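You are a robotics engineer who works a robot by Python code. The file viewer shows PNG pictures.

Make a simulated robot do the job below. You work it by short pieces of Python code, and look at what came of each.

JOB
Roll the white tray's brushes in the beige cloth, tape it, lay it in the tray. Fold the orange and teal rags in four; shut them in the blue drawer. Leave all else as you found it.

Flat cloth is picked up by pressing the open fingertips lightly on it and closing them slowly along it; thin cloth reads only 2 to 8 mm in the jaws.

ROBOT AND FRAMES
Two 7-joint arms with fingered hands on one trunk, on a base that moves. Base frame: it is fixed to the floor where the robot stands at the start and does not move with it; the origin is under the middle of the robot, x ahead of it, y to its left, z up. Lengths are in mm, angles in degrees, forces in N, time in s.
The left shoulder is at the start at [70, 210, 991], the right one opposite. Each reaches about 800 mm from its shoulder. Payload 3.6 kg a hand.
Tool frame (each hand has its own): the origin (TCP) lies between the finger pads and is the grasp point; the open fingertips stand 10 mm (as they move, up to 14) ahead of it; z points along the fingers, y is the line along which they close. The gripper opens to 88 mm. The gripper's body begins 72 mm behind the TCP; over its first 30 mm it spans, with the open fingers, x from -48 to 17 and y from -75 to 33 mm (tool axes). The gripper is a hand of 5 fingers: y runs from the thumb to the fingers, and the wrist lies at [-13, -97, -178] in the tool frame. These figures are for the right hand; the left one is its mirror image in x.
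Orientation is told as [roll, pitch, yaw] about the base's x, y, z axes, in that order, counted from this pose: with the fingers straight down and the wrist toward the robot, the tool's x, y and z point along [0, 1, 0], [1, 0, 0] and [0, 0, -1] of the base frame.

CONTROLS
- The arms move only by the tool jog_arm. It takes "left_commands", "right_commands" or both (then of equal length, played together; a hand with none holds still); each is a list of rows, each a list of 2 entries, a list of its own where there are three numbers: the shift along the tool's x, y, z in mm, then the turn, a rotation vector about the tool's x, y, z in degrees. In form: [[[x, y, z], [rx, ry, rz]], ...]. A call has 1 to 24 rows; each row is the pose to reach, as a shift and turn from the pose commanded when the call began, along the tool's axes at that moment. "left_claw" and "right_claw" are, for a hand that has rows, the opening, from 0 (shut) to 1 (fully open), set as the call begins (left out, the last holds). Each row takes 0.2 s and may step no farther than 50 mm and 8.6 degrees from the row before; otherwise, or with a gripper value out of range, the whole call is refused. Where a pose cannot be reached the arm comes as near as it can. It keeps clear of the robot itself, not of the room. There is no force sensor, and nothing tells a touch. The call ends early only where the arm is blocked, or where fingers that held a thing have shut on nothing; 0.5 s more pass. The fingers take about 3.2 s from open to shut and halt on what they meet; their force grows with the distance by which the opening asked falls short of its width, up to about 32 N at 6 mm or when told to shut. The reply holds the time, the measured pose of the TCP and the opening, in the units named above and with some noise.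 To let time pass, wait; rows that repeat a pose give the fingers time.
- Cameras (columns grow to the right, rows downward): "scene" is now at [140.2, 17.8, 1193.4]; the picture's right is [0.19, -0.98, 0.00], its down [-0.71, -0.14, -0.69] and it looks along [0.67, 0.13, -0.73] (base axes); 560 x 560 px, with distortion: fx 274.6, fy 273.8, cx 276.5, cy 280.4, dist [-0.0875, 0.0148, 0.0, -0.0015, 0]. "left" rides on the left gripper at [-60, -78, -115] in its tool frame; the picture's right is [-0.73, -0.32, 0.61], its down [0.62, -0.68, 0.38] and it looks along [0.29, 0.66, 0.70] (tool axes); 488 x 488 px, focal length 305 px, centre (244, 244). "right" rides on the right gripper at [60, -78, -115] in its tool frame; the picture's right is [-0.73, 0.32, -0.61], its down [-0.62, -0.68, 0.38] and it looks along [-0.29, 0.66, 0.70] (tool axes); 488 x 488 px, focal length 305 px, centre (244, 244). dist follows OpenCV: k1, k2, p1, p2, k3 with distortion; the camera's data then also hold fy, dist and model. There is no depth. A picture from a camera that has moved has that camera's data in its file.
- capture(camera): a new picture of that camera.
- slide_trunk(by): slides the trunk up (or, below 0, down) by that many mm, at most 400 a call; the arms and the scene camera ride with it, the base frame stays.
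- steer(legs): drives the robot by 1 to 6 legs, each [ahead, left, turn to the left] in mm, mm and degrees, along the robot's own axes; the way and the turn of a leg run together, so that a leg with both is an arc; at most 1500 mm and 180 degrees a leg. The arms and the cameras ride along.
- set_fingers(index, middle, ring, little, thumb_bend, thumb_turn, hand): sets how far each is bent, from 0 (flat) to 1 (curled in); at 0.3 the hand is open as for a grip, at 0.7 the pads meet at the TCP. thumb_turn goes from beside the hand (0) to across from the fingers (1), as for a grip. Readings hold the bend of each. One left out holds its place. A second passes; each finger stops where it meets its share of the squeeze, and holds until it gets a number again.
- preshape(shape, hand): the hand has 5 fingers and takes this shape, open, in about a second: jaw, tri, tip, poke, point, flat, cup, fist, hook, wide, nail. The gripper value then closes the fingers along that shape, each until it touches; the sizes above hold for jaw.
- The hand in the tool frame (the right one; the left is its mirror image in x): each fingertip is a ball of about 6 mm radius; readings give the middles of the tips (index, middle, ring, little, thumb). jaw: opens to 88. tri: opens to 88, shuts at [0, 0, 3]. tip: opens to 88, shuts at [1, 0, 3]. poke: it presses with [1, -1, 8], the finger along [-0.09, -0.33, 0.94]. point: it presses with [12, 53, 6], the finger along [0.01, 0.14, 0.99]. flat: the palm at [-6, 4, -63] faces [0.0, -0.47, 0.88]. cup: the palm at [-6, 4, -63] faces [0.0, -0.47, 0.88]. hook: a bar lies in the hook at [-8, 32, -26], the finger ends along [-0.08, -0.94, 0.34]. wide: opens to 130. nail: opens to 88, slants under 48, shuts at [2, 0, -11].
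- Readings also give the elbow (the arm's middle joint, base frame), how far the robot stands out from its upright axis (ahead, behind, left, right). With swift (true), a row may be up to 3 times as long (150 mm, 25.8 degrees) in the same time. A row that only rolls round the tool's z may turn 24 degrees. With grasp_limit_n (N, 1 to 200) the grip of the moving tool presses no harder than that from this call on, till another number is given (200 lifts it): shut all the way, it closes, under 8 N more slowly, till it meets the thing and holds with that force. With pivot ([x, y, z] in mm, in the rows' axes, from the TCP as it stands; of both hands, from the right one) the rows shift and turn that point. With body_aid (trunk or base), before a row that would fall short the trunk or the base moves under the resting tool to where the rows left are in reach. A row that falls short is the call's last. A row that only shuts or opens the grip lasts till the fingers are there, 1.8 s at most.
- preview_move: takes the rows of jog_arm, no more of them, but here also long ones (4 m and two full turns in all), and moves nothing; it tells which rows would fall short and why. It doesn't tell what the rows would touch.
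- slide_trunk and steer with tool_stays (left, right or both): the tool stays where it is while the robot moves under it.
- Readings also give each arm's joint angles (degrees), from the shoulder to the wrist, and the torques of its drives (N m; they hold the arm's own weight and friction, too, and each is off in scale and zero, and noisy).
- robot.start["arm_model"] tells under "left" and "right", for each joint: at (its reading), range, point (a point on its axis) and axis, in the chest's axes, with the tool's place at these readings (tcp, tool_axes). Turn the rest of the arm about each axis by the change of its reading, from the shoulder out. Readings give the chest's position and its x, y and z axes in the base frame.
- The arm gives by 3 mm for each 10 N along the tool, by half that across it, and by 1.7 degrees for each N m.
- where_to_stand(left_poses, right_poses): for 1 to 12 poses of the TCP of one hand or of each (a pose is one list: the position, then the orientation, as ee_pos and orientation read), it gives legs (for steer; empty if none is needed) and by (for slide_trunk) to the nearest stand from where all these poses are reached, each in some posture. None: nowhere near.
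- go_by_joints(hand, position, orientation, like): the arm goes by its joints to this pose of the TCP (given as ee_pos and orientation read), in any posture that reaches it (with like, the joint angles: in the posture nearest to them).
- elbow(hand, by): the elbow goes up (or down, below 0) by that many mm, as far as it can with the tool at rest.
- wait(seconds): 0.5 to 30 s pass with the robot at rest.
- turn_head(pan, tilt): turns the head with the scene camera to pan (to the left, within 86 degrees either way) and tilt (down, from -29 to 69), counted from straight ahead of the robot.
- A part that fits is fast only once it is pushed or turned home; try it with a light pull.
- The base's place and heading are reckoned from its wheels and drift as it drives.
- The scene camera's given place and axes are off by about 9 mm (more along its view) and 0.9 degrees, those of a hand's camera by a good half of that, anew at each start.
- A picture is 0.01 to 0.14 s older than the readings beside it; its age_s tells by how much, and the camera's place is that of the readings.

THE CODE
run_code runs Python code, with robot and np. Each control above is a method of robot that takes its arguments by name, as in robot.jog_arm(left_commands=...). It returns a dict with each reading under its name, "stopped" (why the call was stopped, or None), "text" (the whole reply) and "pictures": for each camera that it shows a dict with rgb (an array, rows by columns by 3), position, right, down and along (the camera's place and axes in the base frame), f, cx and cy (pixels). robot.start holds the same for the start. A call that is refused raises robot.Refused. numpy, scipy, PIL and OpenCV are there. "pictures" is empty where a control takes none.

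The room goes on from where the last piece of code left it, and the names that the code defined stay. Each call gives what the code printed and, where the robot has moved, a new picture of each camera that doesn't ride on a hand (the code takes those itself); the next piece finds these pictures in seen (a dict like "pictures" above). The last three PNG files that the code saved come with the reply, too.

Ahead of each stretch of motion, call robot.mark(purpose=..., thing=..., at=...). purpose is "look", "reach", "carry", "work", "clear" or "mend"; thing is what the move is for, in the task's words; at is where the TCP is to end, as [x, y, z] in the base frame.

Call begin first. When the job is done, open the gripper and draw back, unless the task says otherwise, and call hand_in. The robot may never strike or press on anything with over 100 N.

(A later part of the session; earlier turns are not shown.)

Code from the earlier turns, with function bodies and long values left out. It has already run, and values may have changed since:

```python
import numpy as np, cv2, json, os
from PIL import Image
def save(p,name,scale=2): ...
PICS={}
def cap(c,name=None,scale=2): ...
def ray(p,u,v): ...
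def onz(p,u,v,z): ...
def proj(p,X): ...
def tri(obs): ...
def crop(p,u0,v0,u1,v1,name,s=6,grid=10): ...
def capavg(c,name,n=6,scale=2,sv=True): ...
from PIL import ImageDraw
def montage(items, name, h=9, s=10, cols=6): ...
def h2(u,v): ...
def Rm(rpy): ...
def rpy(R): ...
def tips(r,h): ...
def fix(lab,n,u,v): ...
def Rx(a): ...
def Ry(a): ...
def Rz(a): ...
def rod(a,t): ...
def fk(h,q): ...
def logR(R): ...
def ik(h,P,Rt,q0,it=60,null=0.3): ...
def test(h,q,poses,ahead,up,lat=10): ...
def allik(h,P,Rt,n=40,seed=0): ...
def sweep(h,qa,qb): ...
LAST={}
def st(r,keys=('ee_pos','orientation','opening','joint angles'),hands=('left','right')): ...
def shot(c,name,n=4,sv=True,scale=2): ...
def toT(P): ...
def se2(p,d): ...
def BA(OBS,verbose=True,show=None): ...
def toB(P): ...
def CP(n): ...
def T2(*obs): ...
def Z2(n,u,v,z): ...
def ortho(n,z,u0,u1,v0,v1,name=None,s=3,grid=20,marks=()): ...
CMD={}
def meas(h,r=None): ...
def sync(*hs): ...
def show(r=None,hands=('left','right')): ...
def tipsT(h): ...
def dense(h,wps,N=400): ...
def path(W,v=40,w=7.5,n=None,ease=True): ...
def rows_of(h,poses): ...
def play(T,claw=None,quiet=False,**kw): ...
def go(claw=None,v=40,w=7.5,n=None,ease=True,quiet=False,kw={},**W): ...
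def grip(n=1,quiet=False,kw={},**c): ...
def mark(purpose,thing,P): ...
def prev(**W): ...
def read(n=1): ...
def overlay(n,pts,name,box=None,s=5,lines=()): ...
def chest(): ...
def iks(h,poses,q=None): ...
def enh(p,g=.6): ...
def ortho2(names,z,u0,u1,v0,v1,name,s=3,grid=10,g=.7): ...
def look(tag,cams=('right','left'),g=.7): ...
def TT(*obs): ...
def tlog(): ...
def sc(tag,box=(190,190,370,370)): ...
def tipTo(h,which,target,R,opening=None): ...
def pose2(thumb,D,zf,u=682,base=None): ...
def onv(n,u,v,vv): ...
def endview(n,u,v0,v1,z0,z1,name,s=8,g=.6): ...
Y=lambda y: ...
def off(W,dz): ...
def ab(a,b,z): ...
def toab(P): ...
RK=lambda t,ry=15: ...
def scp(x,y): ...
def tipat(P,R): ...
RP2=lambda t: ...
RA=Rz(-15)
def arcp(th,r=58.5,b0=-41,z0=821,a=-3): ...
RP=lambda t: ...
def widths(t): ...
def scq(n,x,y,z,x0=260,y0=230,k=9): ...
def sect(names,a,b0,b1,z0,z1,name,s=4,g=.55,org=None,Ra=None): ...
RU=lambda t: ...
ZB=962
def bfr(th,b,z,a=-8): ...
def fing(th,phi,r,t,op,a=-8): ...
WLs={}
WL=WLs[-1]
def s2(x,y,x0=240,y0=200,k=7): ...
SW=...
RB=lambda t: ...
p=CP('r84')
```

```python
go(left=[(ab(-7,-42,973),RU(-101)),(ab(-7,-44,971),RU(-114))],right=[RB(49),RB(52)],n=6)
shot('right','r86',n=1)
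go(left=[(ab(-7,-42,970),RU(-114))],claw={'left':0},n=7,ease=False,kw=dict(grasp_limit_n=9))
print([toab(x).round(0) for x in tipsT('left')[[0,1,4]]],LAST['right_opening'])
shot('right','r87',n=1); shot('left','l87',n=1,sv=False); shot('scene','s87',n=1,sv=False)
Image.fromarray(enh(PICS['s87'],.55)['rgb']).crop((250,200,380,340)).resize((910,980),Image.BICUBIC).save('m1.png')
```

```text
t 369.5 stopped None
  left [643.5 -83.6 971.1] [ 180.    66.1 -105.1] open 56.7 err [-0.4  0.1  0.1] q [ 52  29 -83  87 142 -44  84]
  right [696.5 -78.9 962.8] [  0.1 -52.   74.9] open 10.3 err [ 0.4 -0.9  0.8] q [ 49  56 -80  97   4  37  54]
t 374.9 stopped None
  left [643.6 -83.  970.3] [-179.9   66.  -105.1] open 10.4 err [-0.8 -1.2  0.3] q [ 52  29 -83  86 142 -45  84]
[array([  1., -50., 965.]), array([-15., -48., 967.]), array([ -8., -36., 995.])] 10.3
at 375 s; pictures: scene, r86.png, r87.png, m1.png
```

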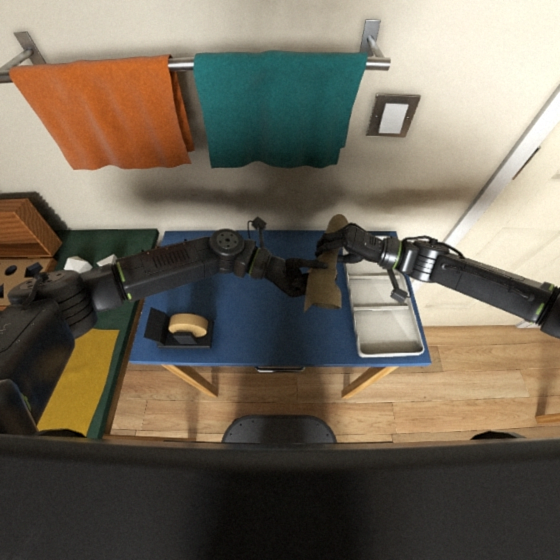

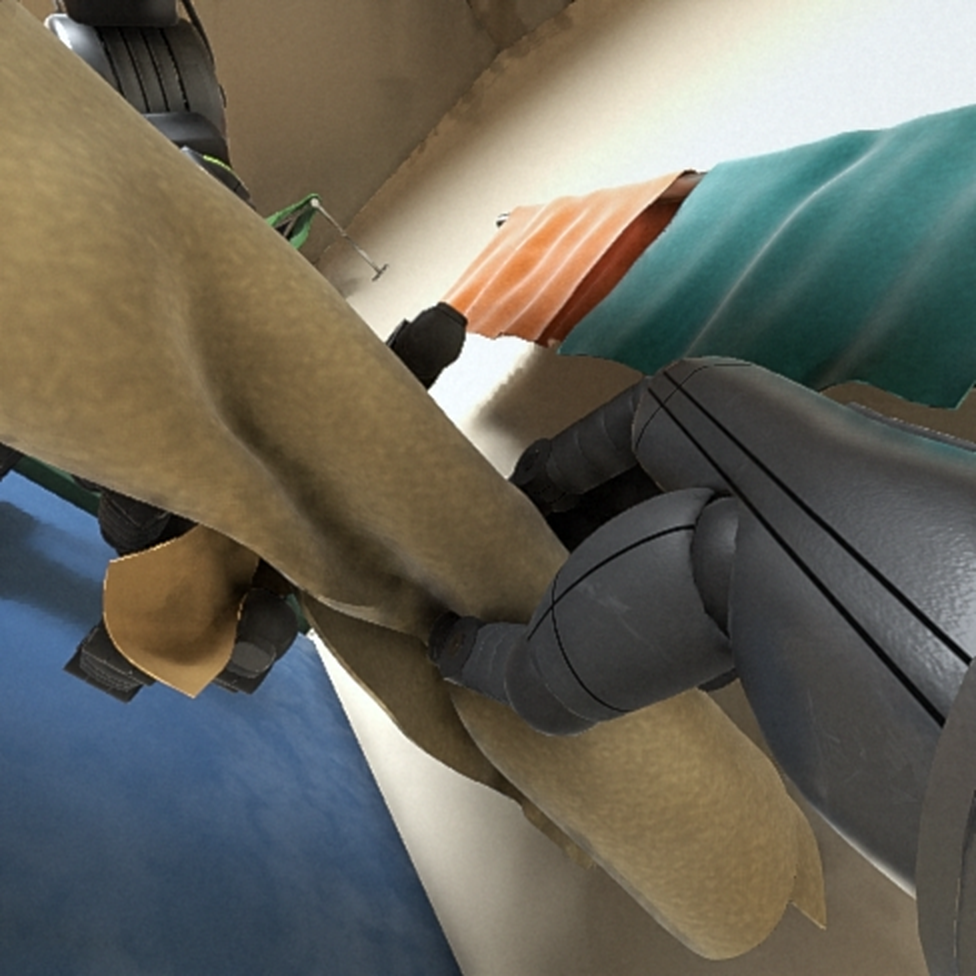

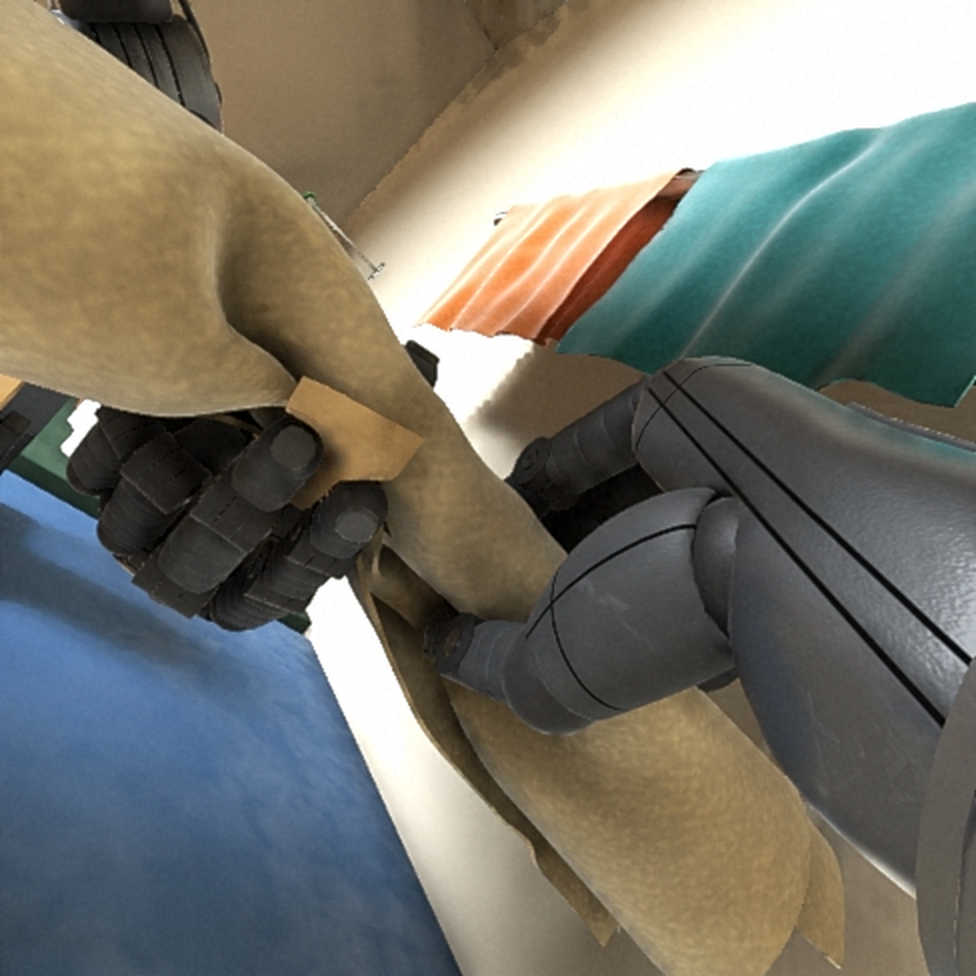

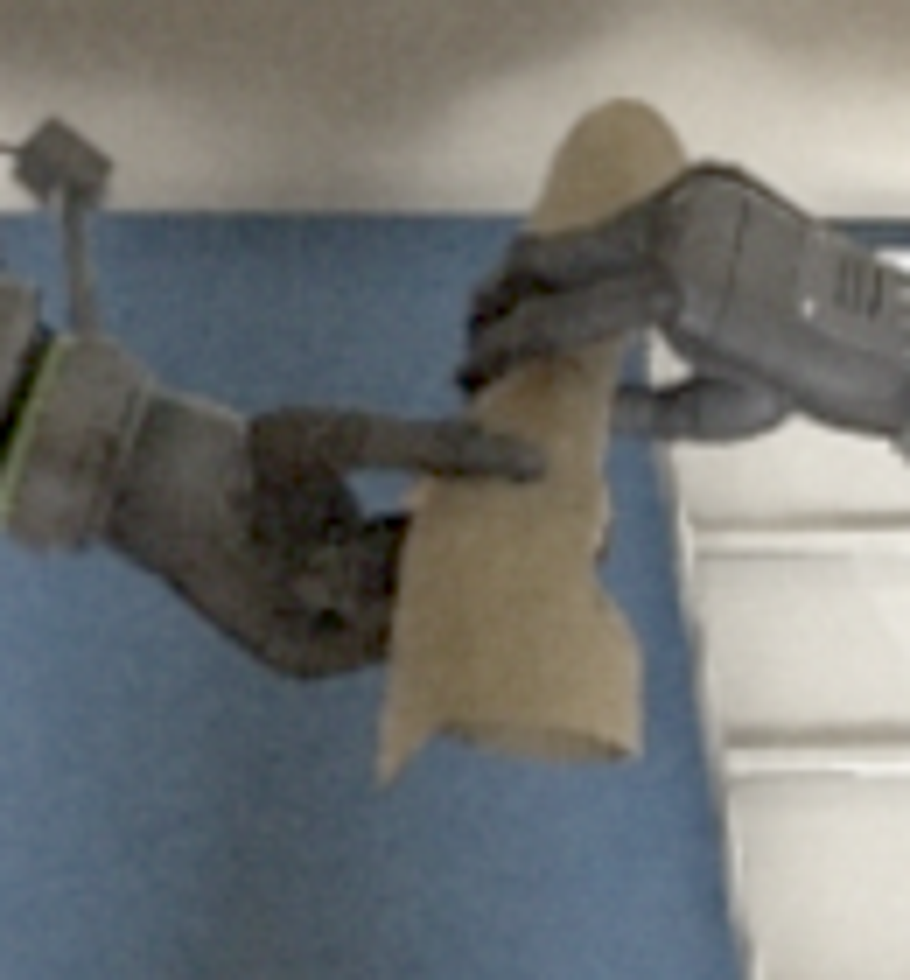

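```python
look('88',['right','left','scene'])
```

```text
at 375 s; pictures: r88.png, l88.png, s88.png
```

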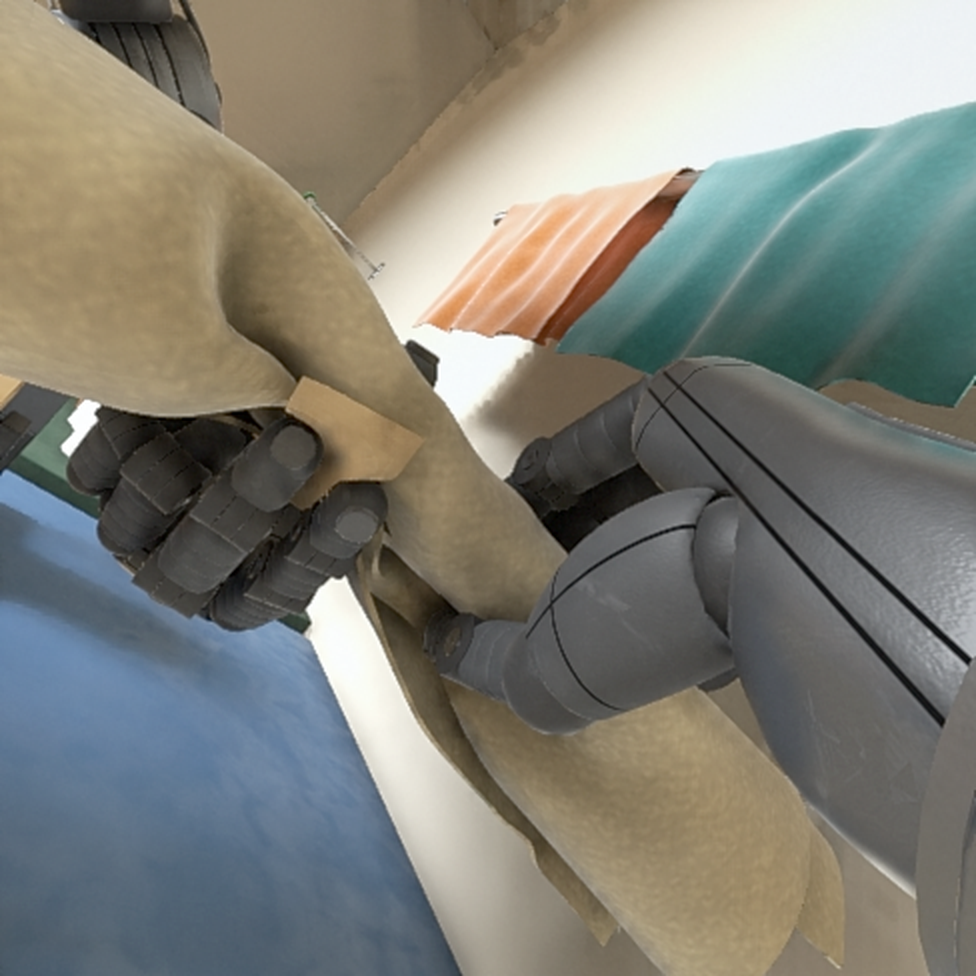

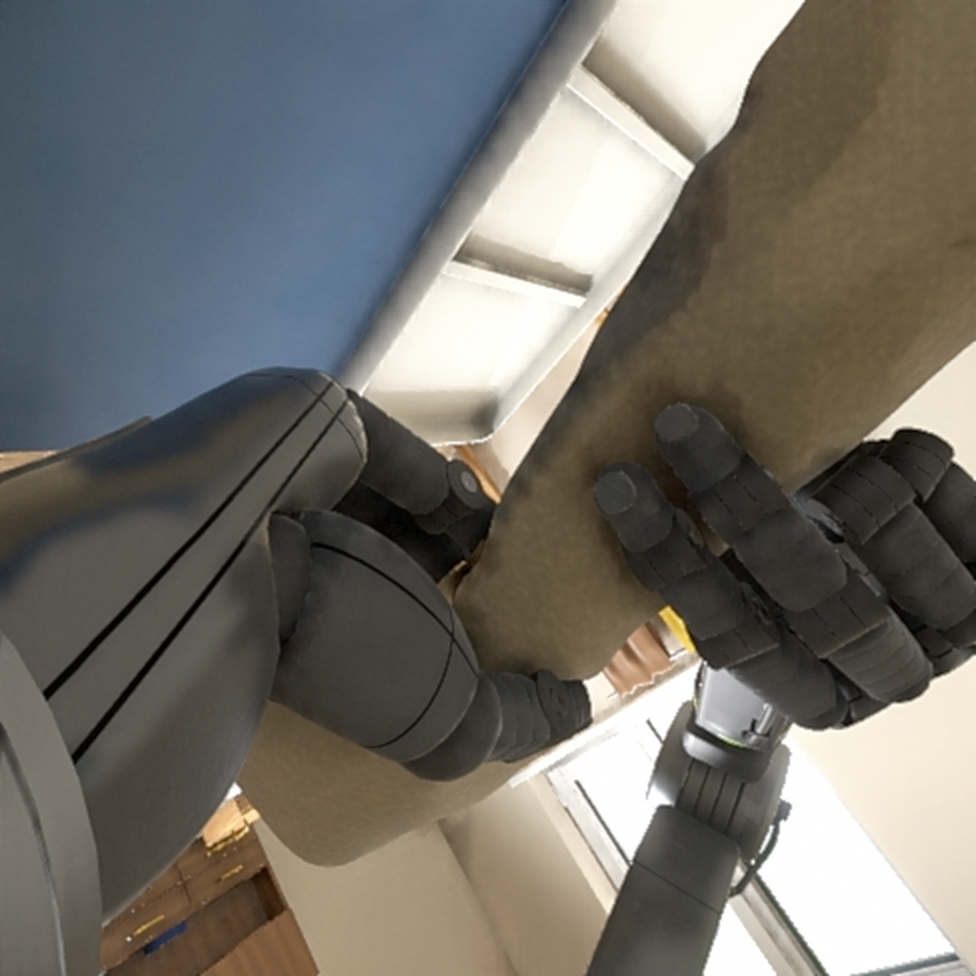

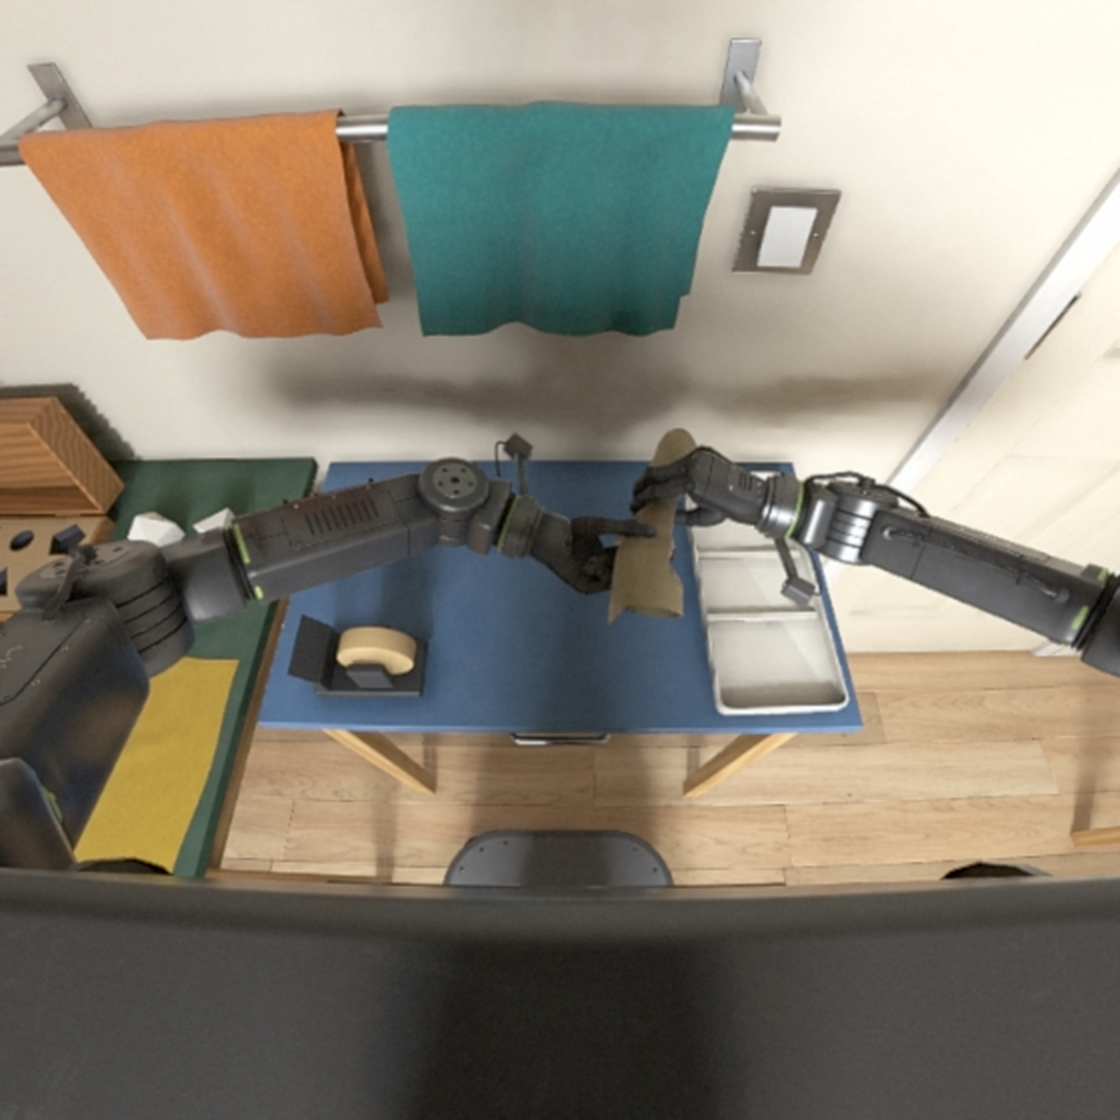

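```python
for h in ('left','right'):
    print(h, toab(meas(h)[0]).round(1), LAST[h+'_joint angles'], LAST.get(h+'_opening'))
    print(np.array([toab(p) for p in tipsT(h)]).round(1))
print([k for k in LAST.keys()])
crop(enh(PICS['r88']),100,150,260,310,'c1.png',6,0)
sect(['r88'],-3,-90,10,930,1030,'c2.png',s=8)
for a in (-15,-3,9):
    for (x,y) in [(300,378),(424,436),(403,479),(286,408),(302,505)]:
        p=CP('r88'); d=ray(p,*h2(x,y)); d=d if np.ndim(d)==1 else d[1]
        o=toab(p['position']); dd=RA.T@np.array(d); t=(a-o[0])/dd[0]; print(a,(x,y),(o+t*dd).round(1))
```

```text
left [ -7.4 -43.4 970.3] [52.1, 29.0, -82.9, 86.4, 142.3, -44.7, 83.8] 10.4
[[  0.7 -50.3 964.8]
 [-15.1 -48.5 966.7]
 [-28.1   8.7 951.3]
 [-37.7  12.4 950.8]
 [ -7.8 -36.1 994.6]]
right [ 42.5 -25.  962.6] [48.6, 56.1, -80.2, 96.7, 3.9, 36.4, 53.3] 10.3
[[ 35.9 -17.8 967.2]
 [ 50.8 -17.4 966. ]
 [ 63.5 -70.3 993.9]
 [ 73.8 -75.  995.1]
 [ 40.6 -30.2 954.1]]
['stopped', 'clock', 'left_ee_pos', 'left_orientation', 'left_opening', 'left_shape', 'left_bend', 'left_fingertips', 'left_joint angles', 'left_joint torques', 'left_elbow', 'right_ee_pos', 'right_orientation', 'right_opening', 'right_shape', 'right_bend', 'right_fingertips', 'right_joint angles', 'right_joint torques', 'right_elbow', 'trunk travel left (down, up)', 'robot x, y, heading', 'stands out', 'chest position', 'chest axes', 'head pan, tilt', "right joints allow a turn about the tool's z of", 'stopped in row 5 (right hand)', "left joints allow a turn about the tool's z of", 'stopped in row 4 (right hand)', 'stopped in row 8 (left hand)']
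-15 (300, 378) [ -15.  -267.6  970.6]
-15 (424, 436) [ -15.  -147.5  975.9]
-15 (403, 479) [ -15.  -149.5  974.4]
-15 (286, 408) [ -15.  -329.2  976.5]
-15 (302, 505) [ -15.  -130.2  969.7]
-3 (300, 378) [  -3.  -618.4  958.5]
-3 (424, 436) [ -3.  -77.7 982.3]
-3 (403, 479) [ -3.  -86.5 975.2]
-3 (286, 408) [  -3.  -895.9  984.9]
-3 (302, 505) [ -3.    0.3 954.2]
9 (300, 378) [   9.  -969.3  946.3]
9 (424, 436) [  9.   -8.  988.6]
9 (403, 479) [  9.  -23.5 976.1]
9 (286, 408) [    9.  -1462.6   993.3]
9 (302, 505) [  9.  130.7 938.7]
at 375 s; pictures: c1.png, c2.png
```

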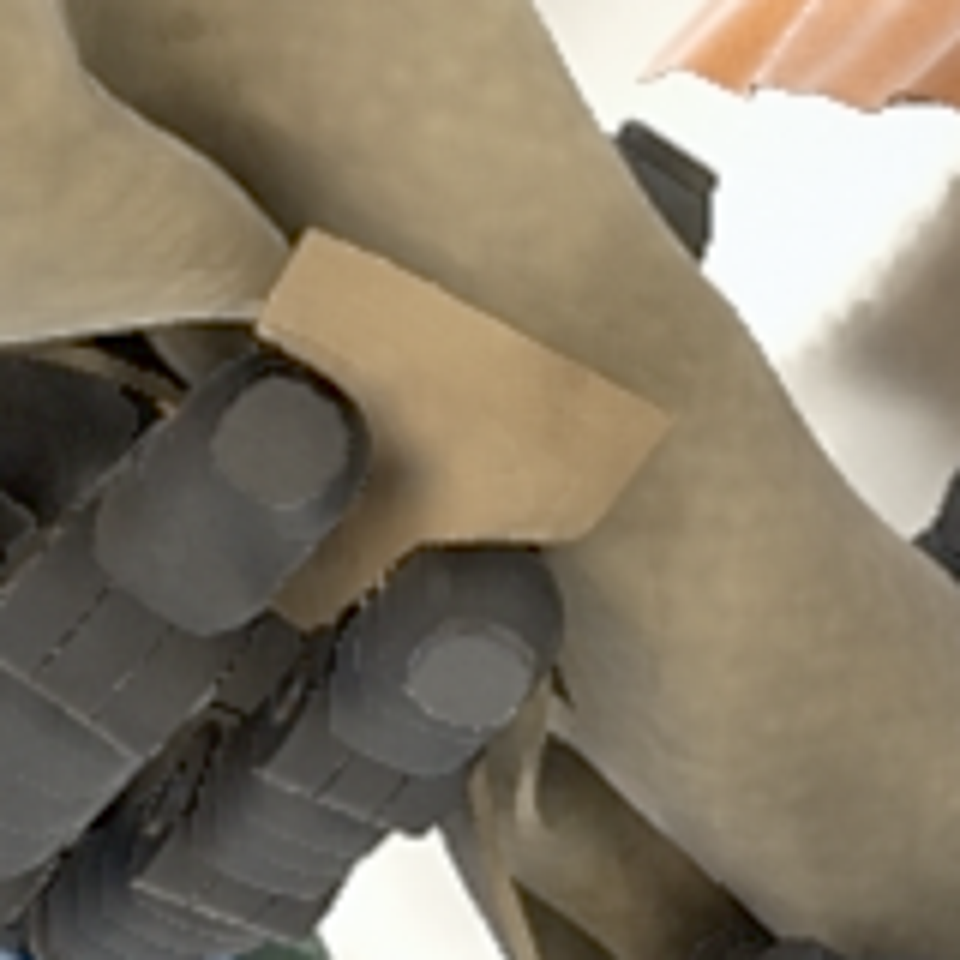

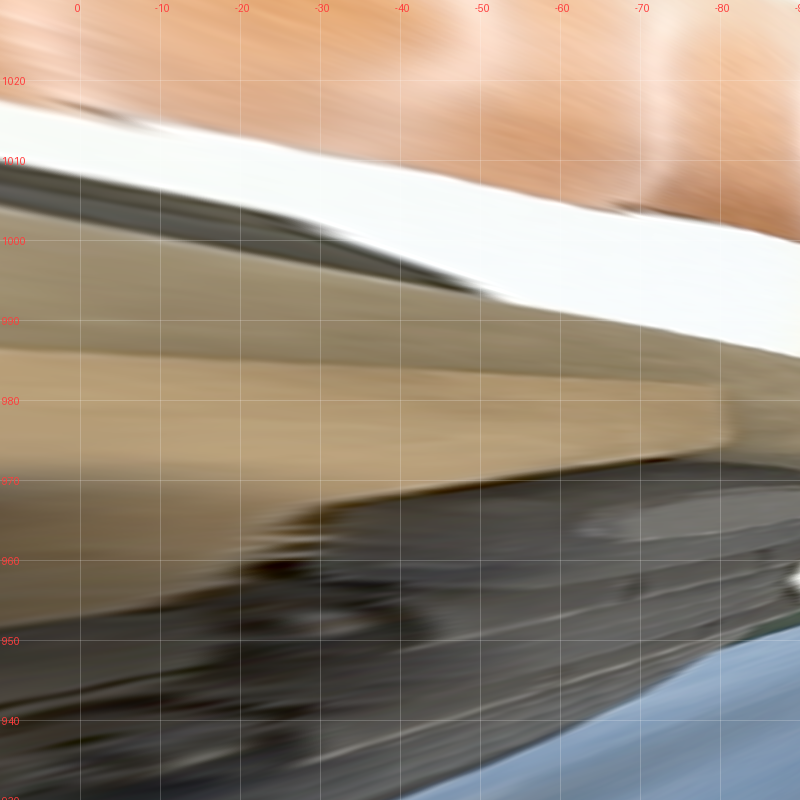

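```python
C0=ab(42,-43,980); 
def about(P,R,C,d):
    M=RA@Rx(d)@RA.T; return C+M@(P-C), M@R
print(CMD['left'][0], toab(CMD['left'][0]), CMD['right'][0])
for d in (10,15,20,25): iks('right',[about(*CMD['right'],C0,d)])
for d in (-15,-25,-35): iks('left',[about(*CMD['left'],ab(-7,-43,980),d)])
mark('work','tape',CMD['left'][0])
grip(left=54)
look('89',['right','left'])
print(np.array([toab(p) for p in tipsT('left')]).round(1))
```

```text
[644.4 -81.8 970. ] [ -7. -42. 970.] [696.1 -78.  962. ]
   right [696.8 -75.3 965.4] q [ 36.  51. -66.  91.   2.  46.  52.] err 0.0 0.0 elbow [ 431. -423. 1074.] wrist [ 657. -274.  963.]
   right [697.1 -74.1 967.3] q [ 33.  48. -64.  88.   4.  50.  49.] err 0.0 0.0 elbow [ 428. -415. 1062.] wrist [ 657. -272.  948.]
   right [697.4 -73.1 969.2] q [ 31.  46. -61.  85.   5.  55.  47.] err 0.0 0.0 elbow [ 426. -404. 1048.] wrist [ 658. -269.  932.]
   right [697.6 -72.3 971.3] q [ 28.  43. -57.  81.   5.  60.  46.] err 0.0 0.0 elbow [ 424. -391. 1035.] wrist [ 659. -264.  917.]
   left [643.7 -84.3 970.1] q [ 27.  15. -47.  76. 124. -67.  84.] err 0.0 0.0 elbow [448. 279. 982.] wrist [683. 111. 933.]
   left [643.3 -85.9 970.5] q [ 25.  10. -44.  68. 130. -73.  76.] err 0.0 0.0 elbow [441. 252. 974.] wrist [680. 101. 900.]
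   left [642.8 -87.5 971.2] q [ 24.   5. -42.  58. 136. -80.  69.] err 0.0 0.0 elbow [440. 224. 971.] wrist [676.  84. 869.]
t 376.3 stopped None
  left [643.8 -82.1 969.9] [-179.9   66.  -105. ] open 55.6 err [-0.6 -0.4 -0.1] q [ 52  29 -83  86 142 -45  84]
[[   0.   -59.   940.6]
 [ -15.2  -58.2  941.1]
 [ -27.     2.7  955.5]
 [ -38.     8.   954.9]
 [  -7.6  -31.4 1002.7]]
at 376 s; pictures: scene, r89.png, l89.png
```

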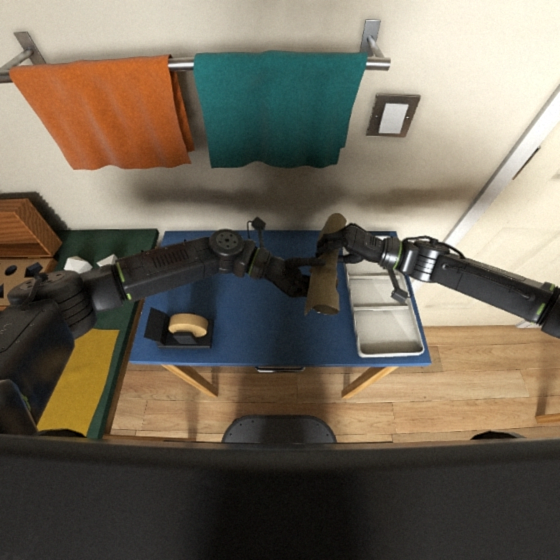

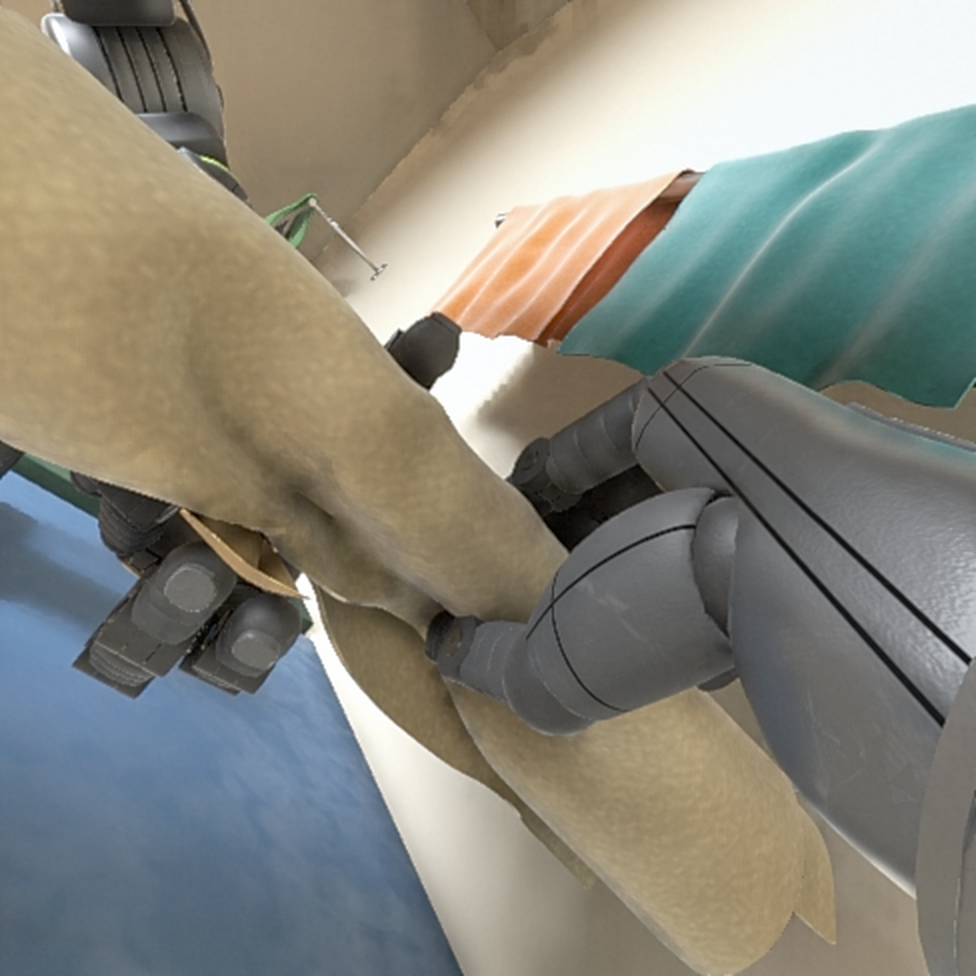

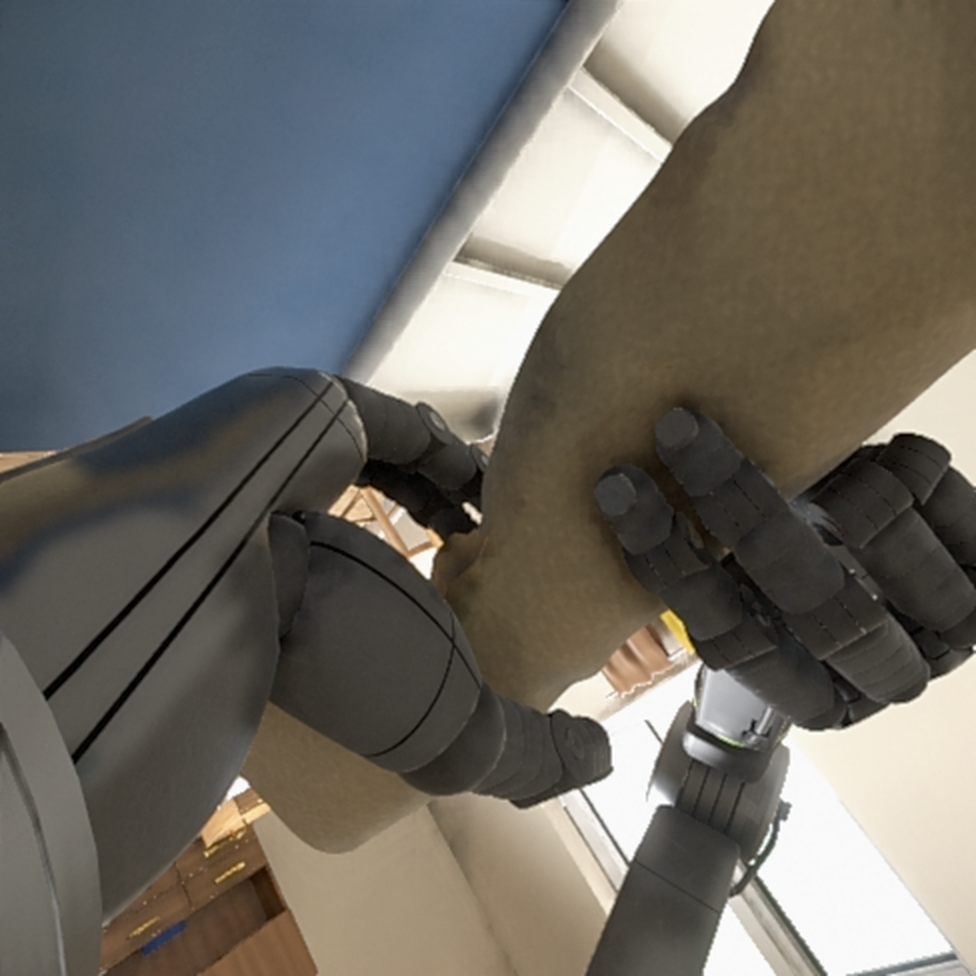

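```python
crop(enh(PICS['r89'],.55),50,210,230,370,'c1.png',6,0)
crop(enh(PICS['l89'],.5),170,180,300,340,'c2.png',6,0)
def dots(name,pts,file,box,s=6,g=.55):
    im=crop(enh(PICS[name],g),*box,file,s,0)
    im=Image.open(file).convert('RGB'); d=ImageDraw.Draw(im)
    for lab,P in pts:
        x,y=proj(CP(name),np.array(P))[:2]
        X=(x-box[0])*s; Y_=(y-box[1])*s
        d.ellipse([X-3,Y_-3,X+3,Y_+3],fill=(255,0,0)); d.text((X+4,Y_-4),str(lab),fill=(255,255,0))
    im.save(file)
print(toab(CP('r89')['position']), toab(CP('l89')['position']))
```

```text
[ -18.7 -168.4  974.3] [ 51.6  98.6 990.7]
at 376 s; pictures: c1.png, c2.png
```

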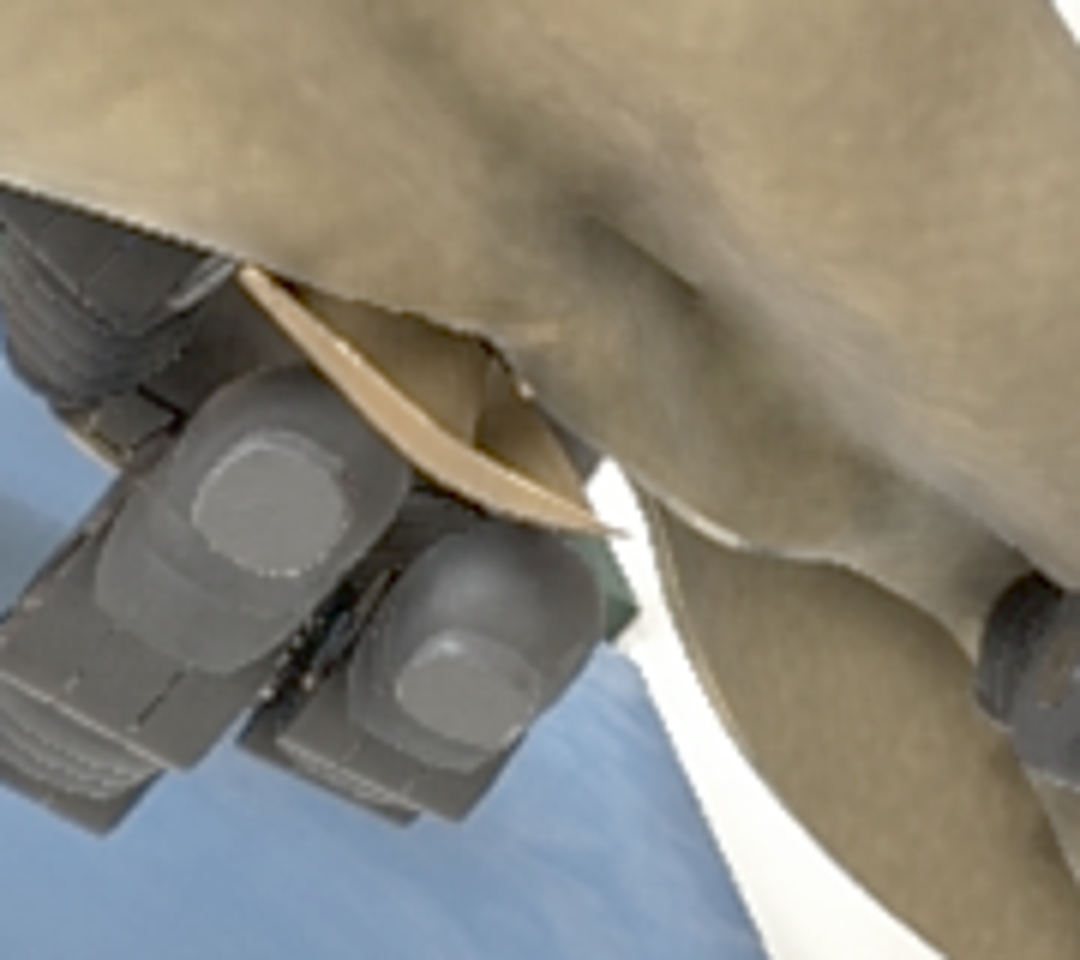

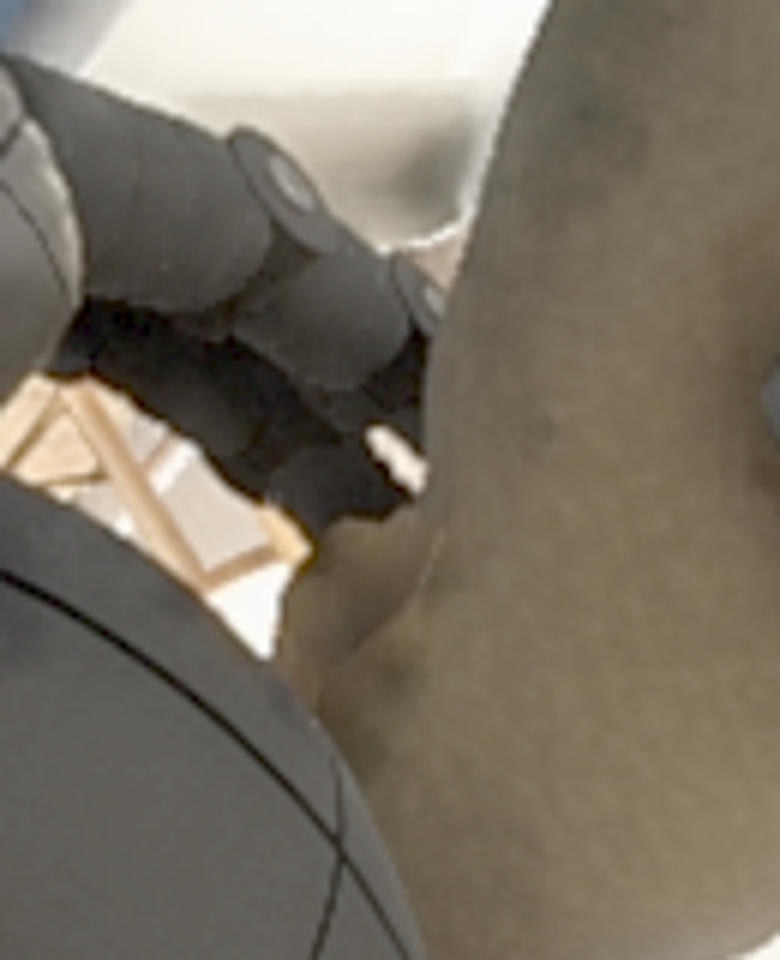

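```python
print([k for k in PICS if k[0]=='r'][-8:])
ims=[]
for n in ['r85','r86','r87','r89']:
    if n in PICS:
        print(n,toab(CP(n)['position']))
        ims.append(np.array(Image.fromarray(enh(PICS[n],.55)['rgb']).crop((20,160,240,380)).resize((660,660),Image.BICUBIC)))
Image.fromarray(np.vstack([np.hstack(ims[:2]),np.hstack(ims[2:4])])).save('c1.png')
def onb(n,x,y,b):
    o,d=ray(CP(n),x,y); o=toab(o); d=RA.T@d; return (o+d*(b-o[1])/d[1]).round(1)
for b in (-70,-60,-50,-40,-30):
    print(b,[onb('r89',x,y,b) for x,y in [(90,254.2),(151.7,298.3),(131.7,267.5),(116.7,261.7),(129,284)]])
```

```text
['r82', 'r83', 'r84', 'r85', 'r86', 'r87', 'r88', 'r89']
r85 [ -18.5 -166.   992.7]
r86 [ -18.  -168.4  974.8]
r87 [ -18.4 -167.5  974.1]
r89 [ -18.7 -168.4  974.3]
-70 [array([-23. , -70. , 951.4]), array([ -0.4, -70. , 951.1]), array([-11.3, -70. , 955.3]), array([-15.8, -70. , 954.1]), array([ -8.7, -70. , 950.8])]
-60 [array([-23.5, -60. , 949.1]), array([  1.4, -60. , 948.8]), array([-10.6, -60. , 953.4]), array([-15.6, -60. , 952.1]), array([ -7.7, -60. , 948.4])]
-50 [array([-23.9, -50. , 946.8]), array([  3.3, -50. , 946.4]), array([ -9.8, -50. , 951.5]), array([-15.3, -50. , 950. ]), array([ -6.7, -50. , 946. ])]
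-40 [array([-24.4, -40. , 944.5]), array([  5.1, -40. , 944.1]), array([ -9.1, -40. , 949.5]), array([-15., -40., 948.]), array([ -5.7, -40. , 943.6])]
-30 [array([-24.8, -30. , 942.1]), array([  7. , -30. , 941.7]), array([ -8.3, -30. , 947.6]), array([-14.7, -30. , 945.9]), array([ -4.7, -30. , 941.2])]
at 376 s; pictures: c1.png
```

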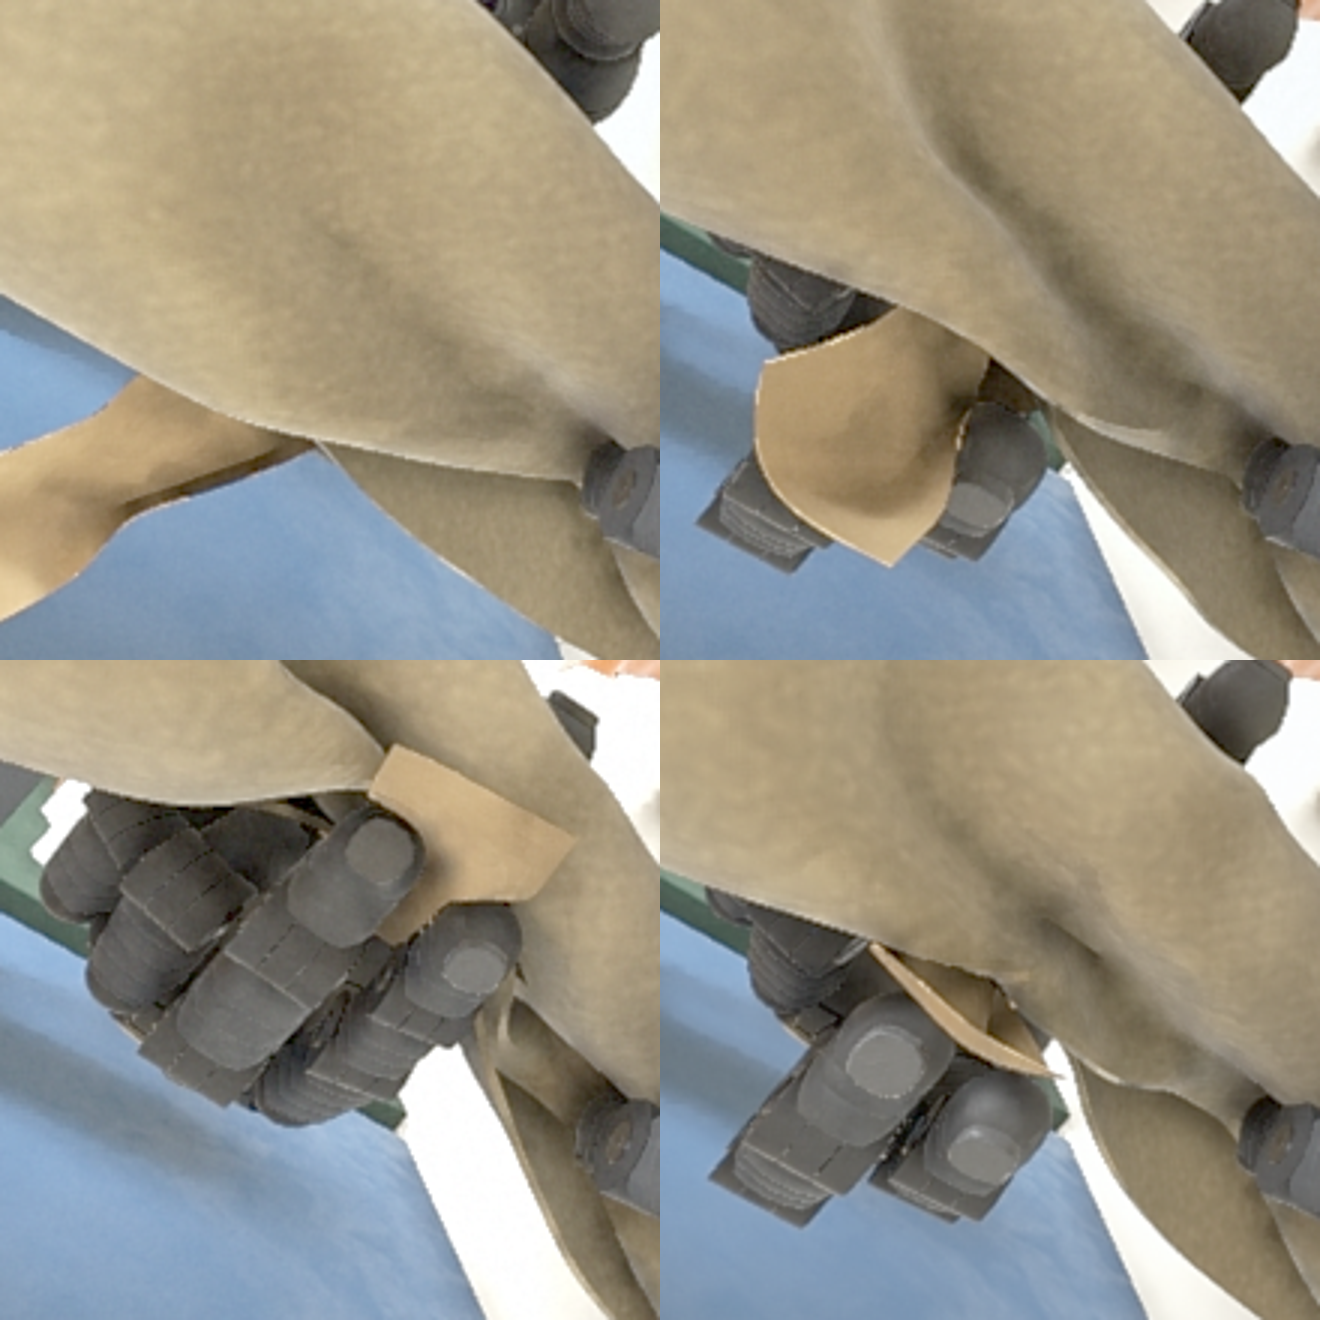

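```python
Pr,Rr=about(*CMD['right'],ab(42,-43,978),9)
Pl=CMD['left'][0]+RA@np.array([-4,-1.5,0.]); Rl=CMD['left'][1]
mark('work','tape',Pl)
go(left=[(Pl,Rl)],right=[(Pr,Rr)],n=3,ease=False)
shot('right','r90',sv=False)
grip(left=0,kw=dict(grasp_limit_n=10)); 
shot('right','r91',sv=False)
print(np.array([toab(p) for p in tipsT('left')]).round(1))
ims=[np.array(Image.fromarray(enh(PICS[n],.55)['rgb']).crop((20,140,260,380)).resize((720,720),Image.BICUBIC)) for n in ('r90','r91')]
Image.fromarray(np.hstack(ims)).save('c1.png')
```

```text
t 377.4 stopped None
  left [639.8 -82.5 970.6] [-179.9   66.  -105. ] open 55.1 err [-0.3 -0.3  0.6] q [ 52  30 -83  88 142 -44  84]
  right [696.7 -76.8 966.1] [  0.3 -61.2  74.6] open 10.3 err [ 0.  -1.   1.1] q [ 42  53 -75  92   9  45  46]
t 380.8 stopped None
  left [639.6 -83.1 970.7] [-179.9   66.  -105. ] open 13.0 err [-0.5 -0.9  0.7] q [ 52  29 -83  88 142 -44  84]
[[ -5.2 -51.5 963.9]
 [-19.1 -51.6 964.6]
 [-31.2   5.2 955.4]
 [-41.5  10.  954.4]
 [-11.  -38.  992.5]]
at 382 s; pictures: scene, c1.png
```

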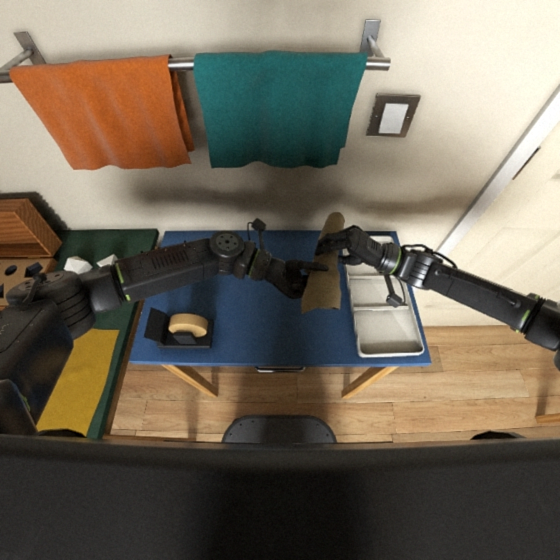

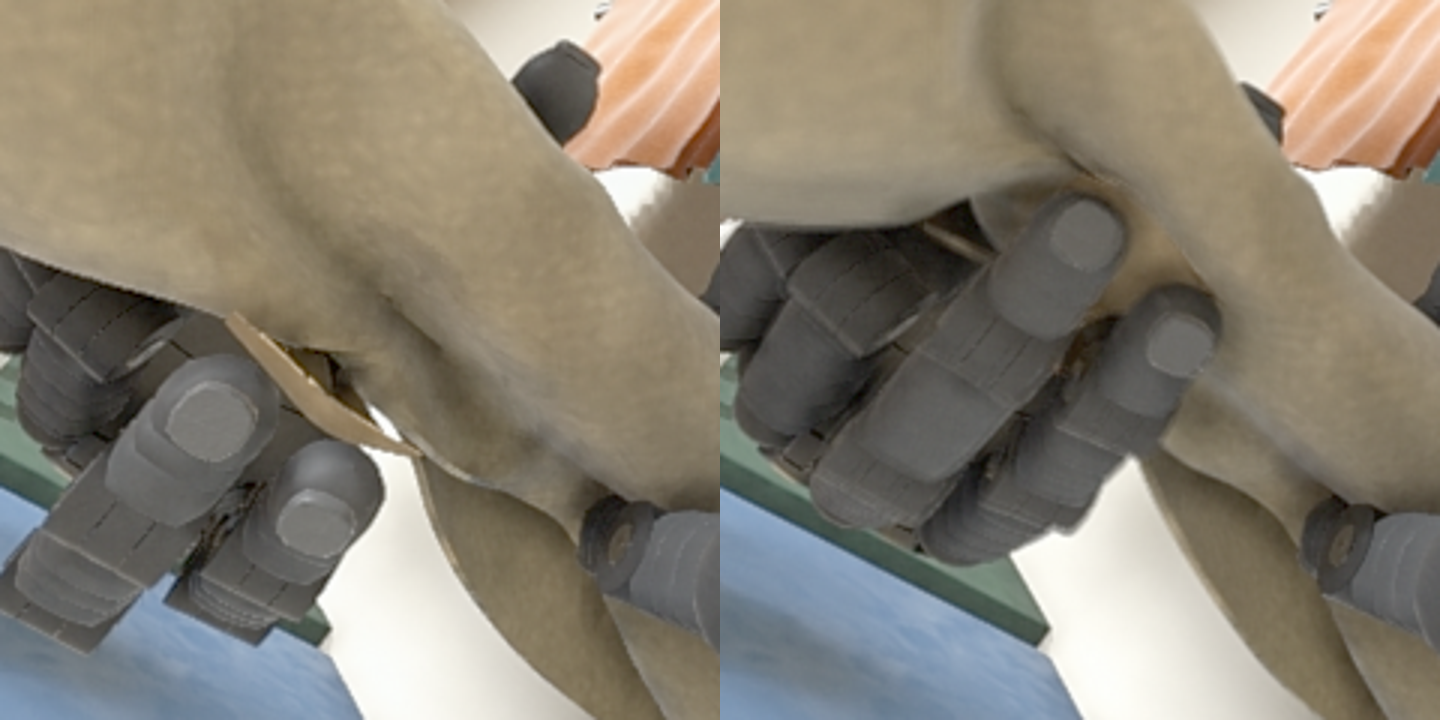

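```python
Pl,Rl=CMD['left']
Pb=Pl+RA@np.array([0,85,5.])
mark('clear','tape',Pb)
grip(left=66,quiet=True)
go(left=[(Pb,RU(-104))],n=6)
look('92',['right','left'])
print([ (w[0].round(0), np.round(rpy(w[1]),0)) for w in WLs[-1]])
```

```text
t 385.9 stopped None
  left [661.4  -0.4 975.2] [-178.8   75.9 -103.7] open 65.0 err [-0.8 -0.3  0.2] q [ 58  41 -85  92 137 -50  90]
[(array([694.,  47., 925.]), array([  15.,  -40., -103.])), (array([693.,  57., 965.]), array([-48., -14., -55.])), (array([686.,  54., 995.]), array([-75.,  37., -34.])), (array([ 672.,   27., 1015.]), array([-0., 85., 75.]))]
at 386 s; pictures: scene, r92.png, l92.png
```

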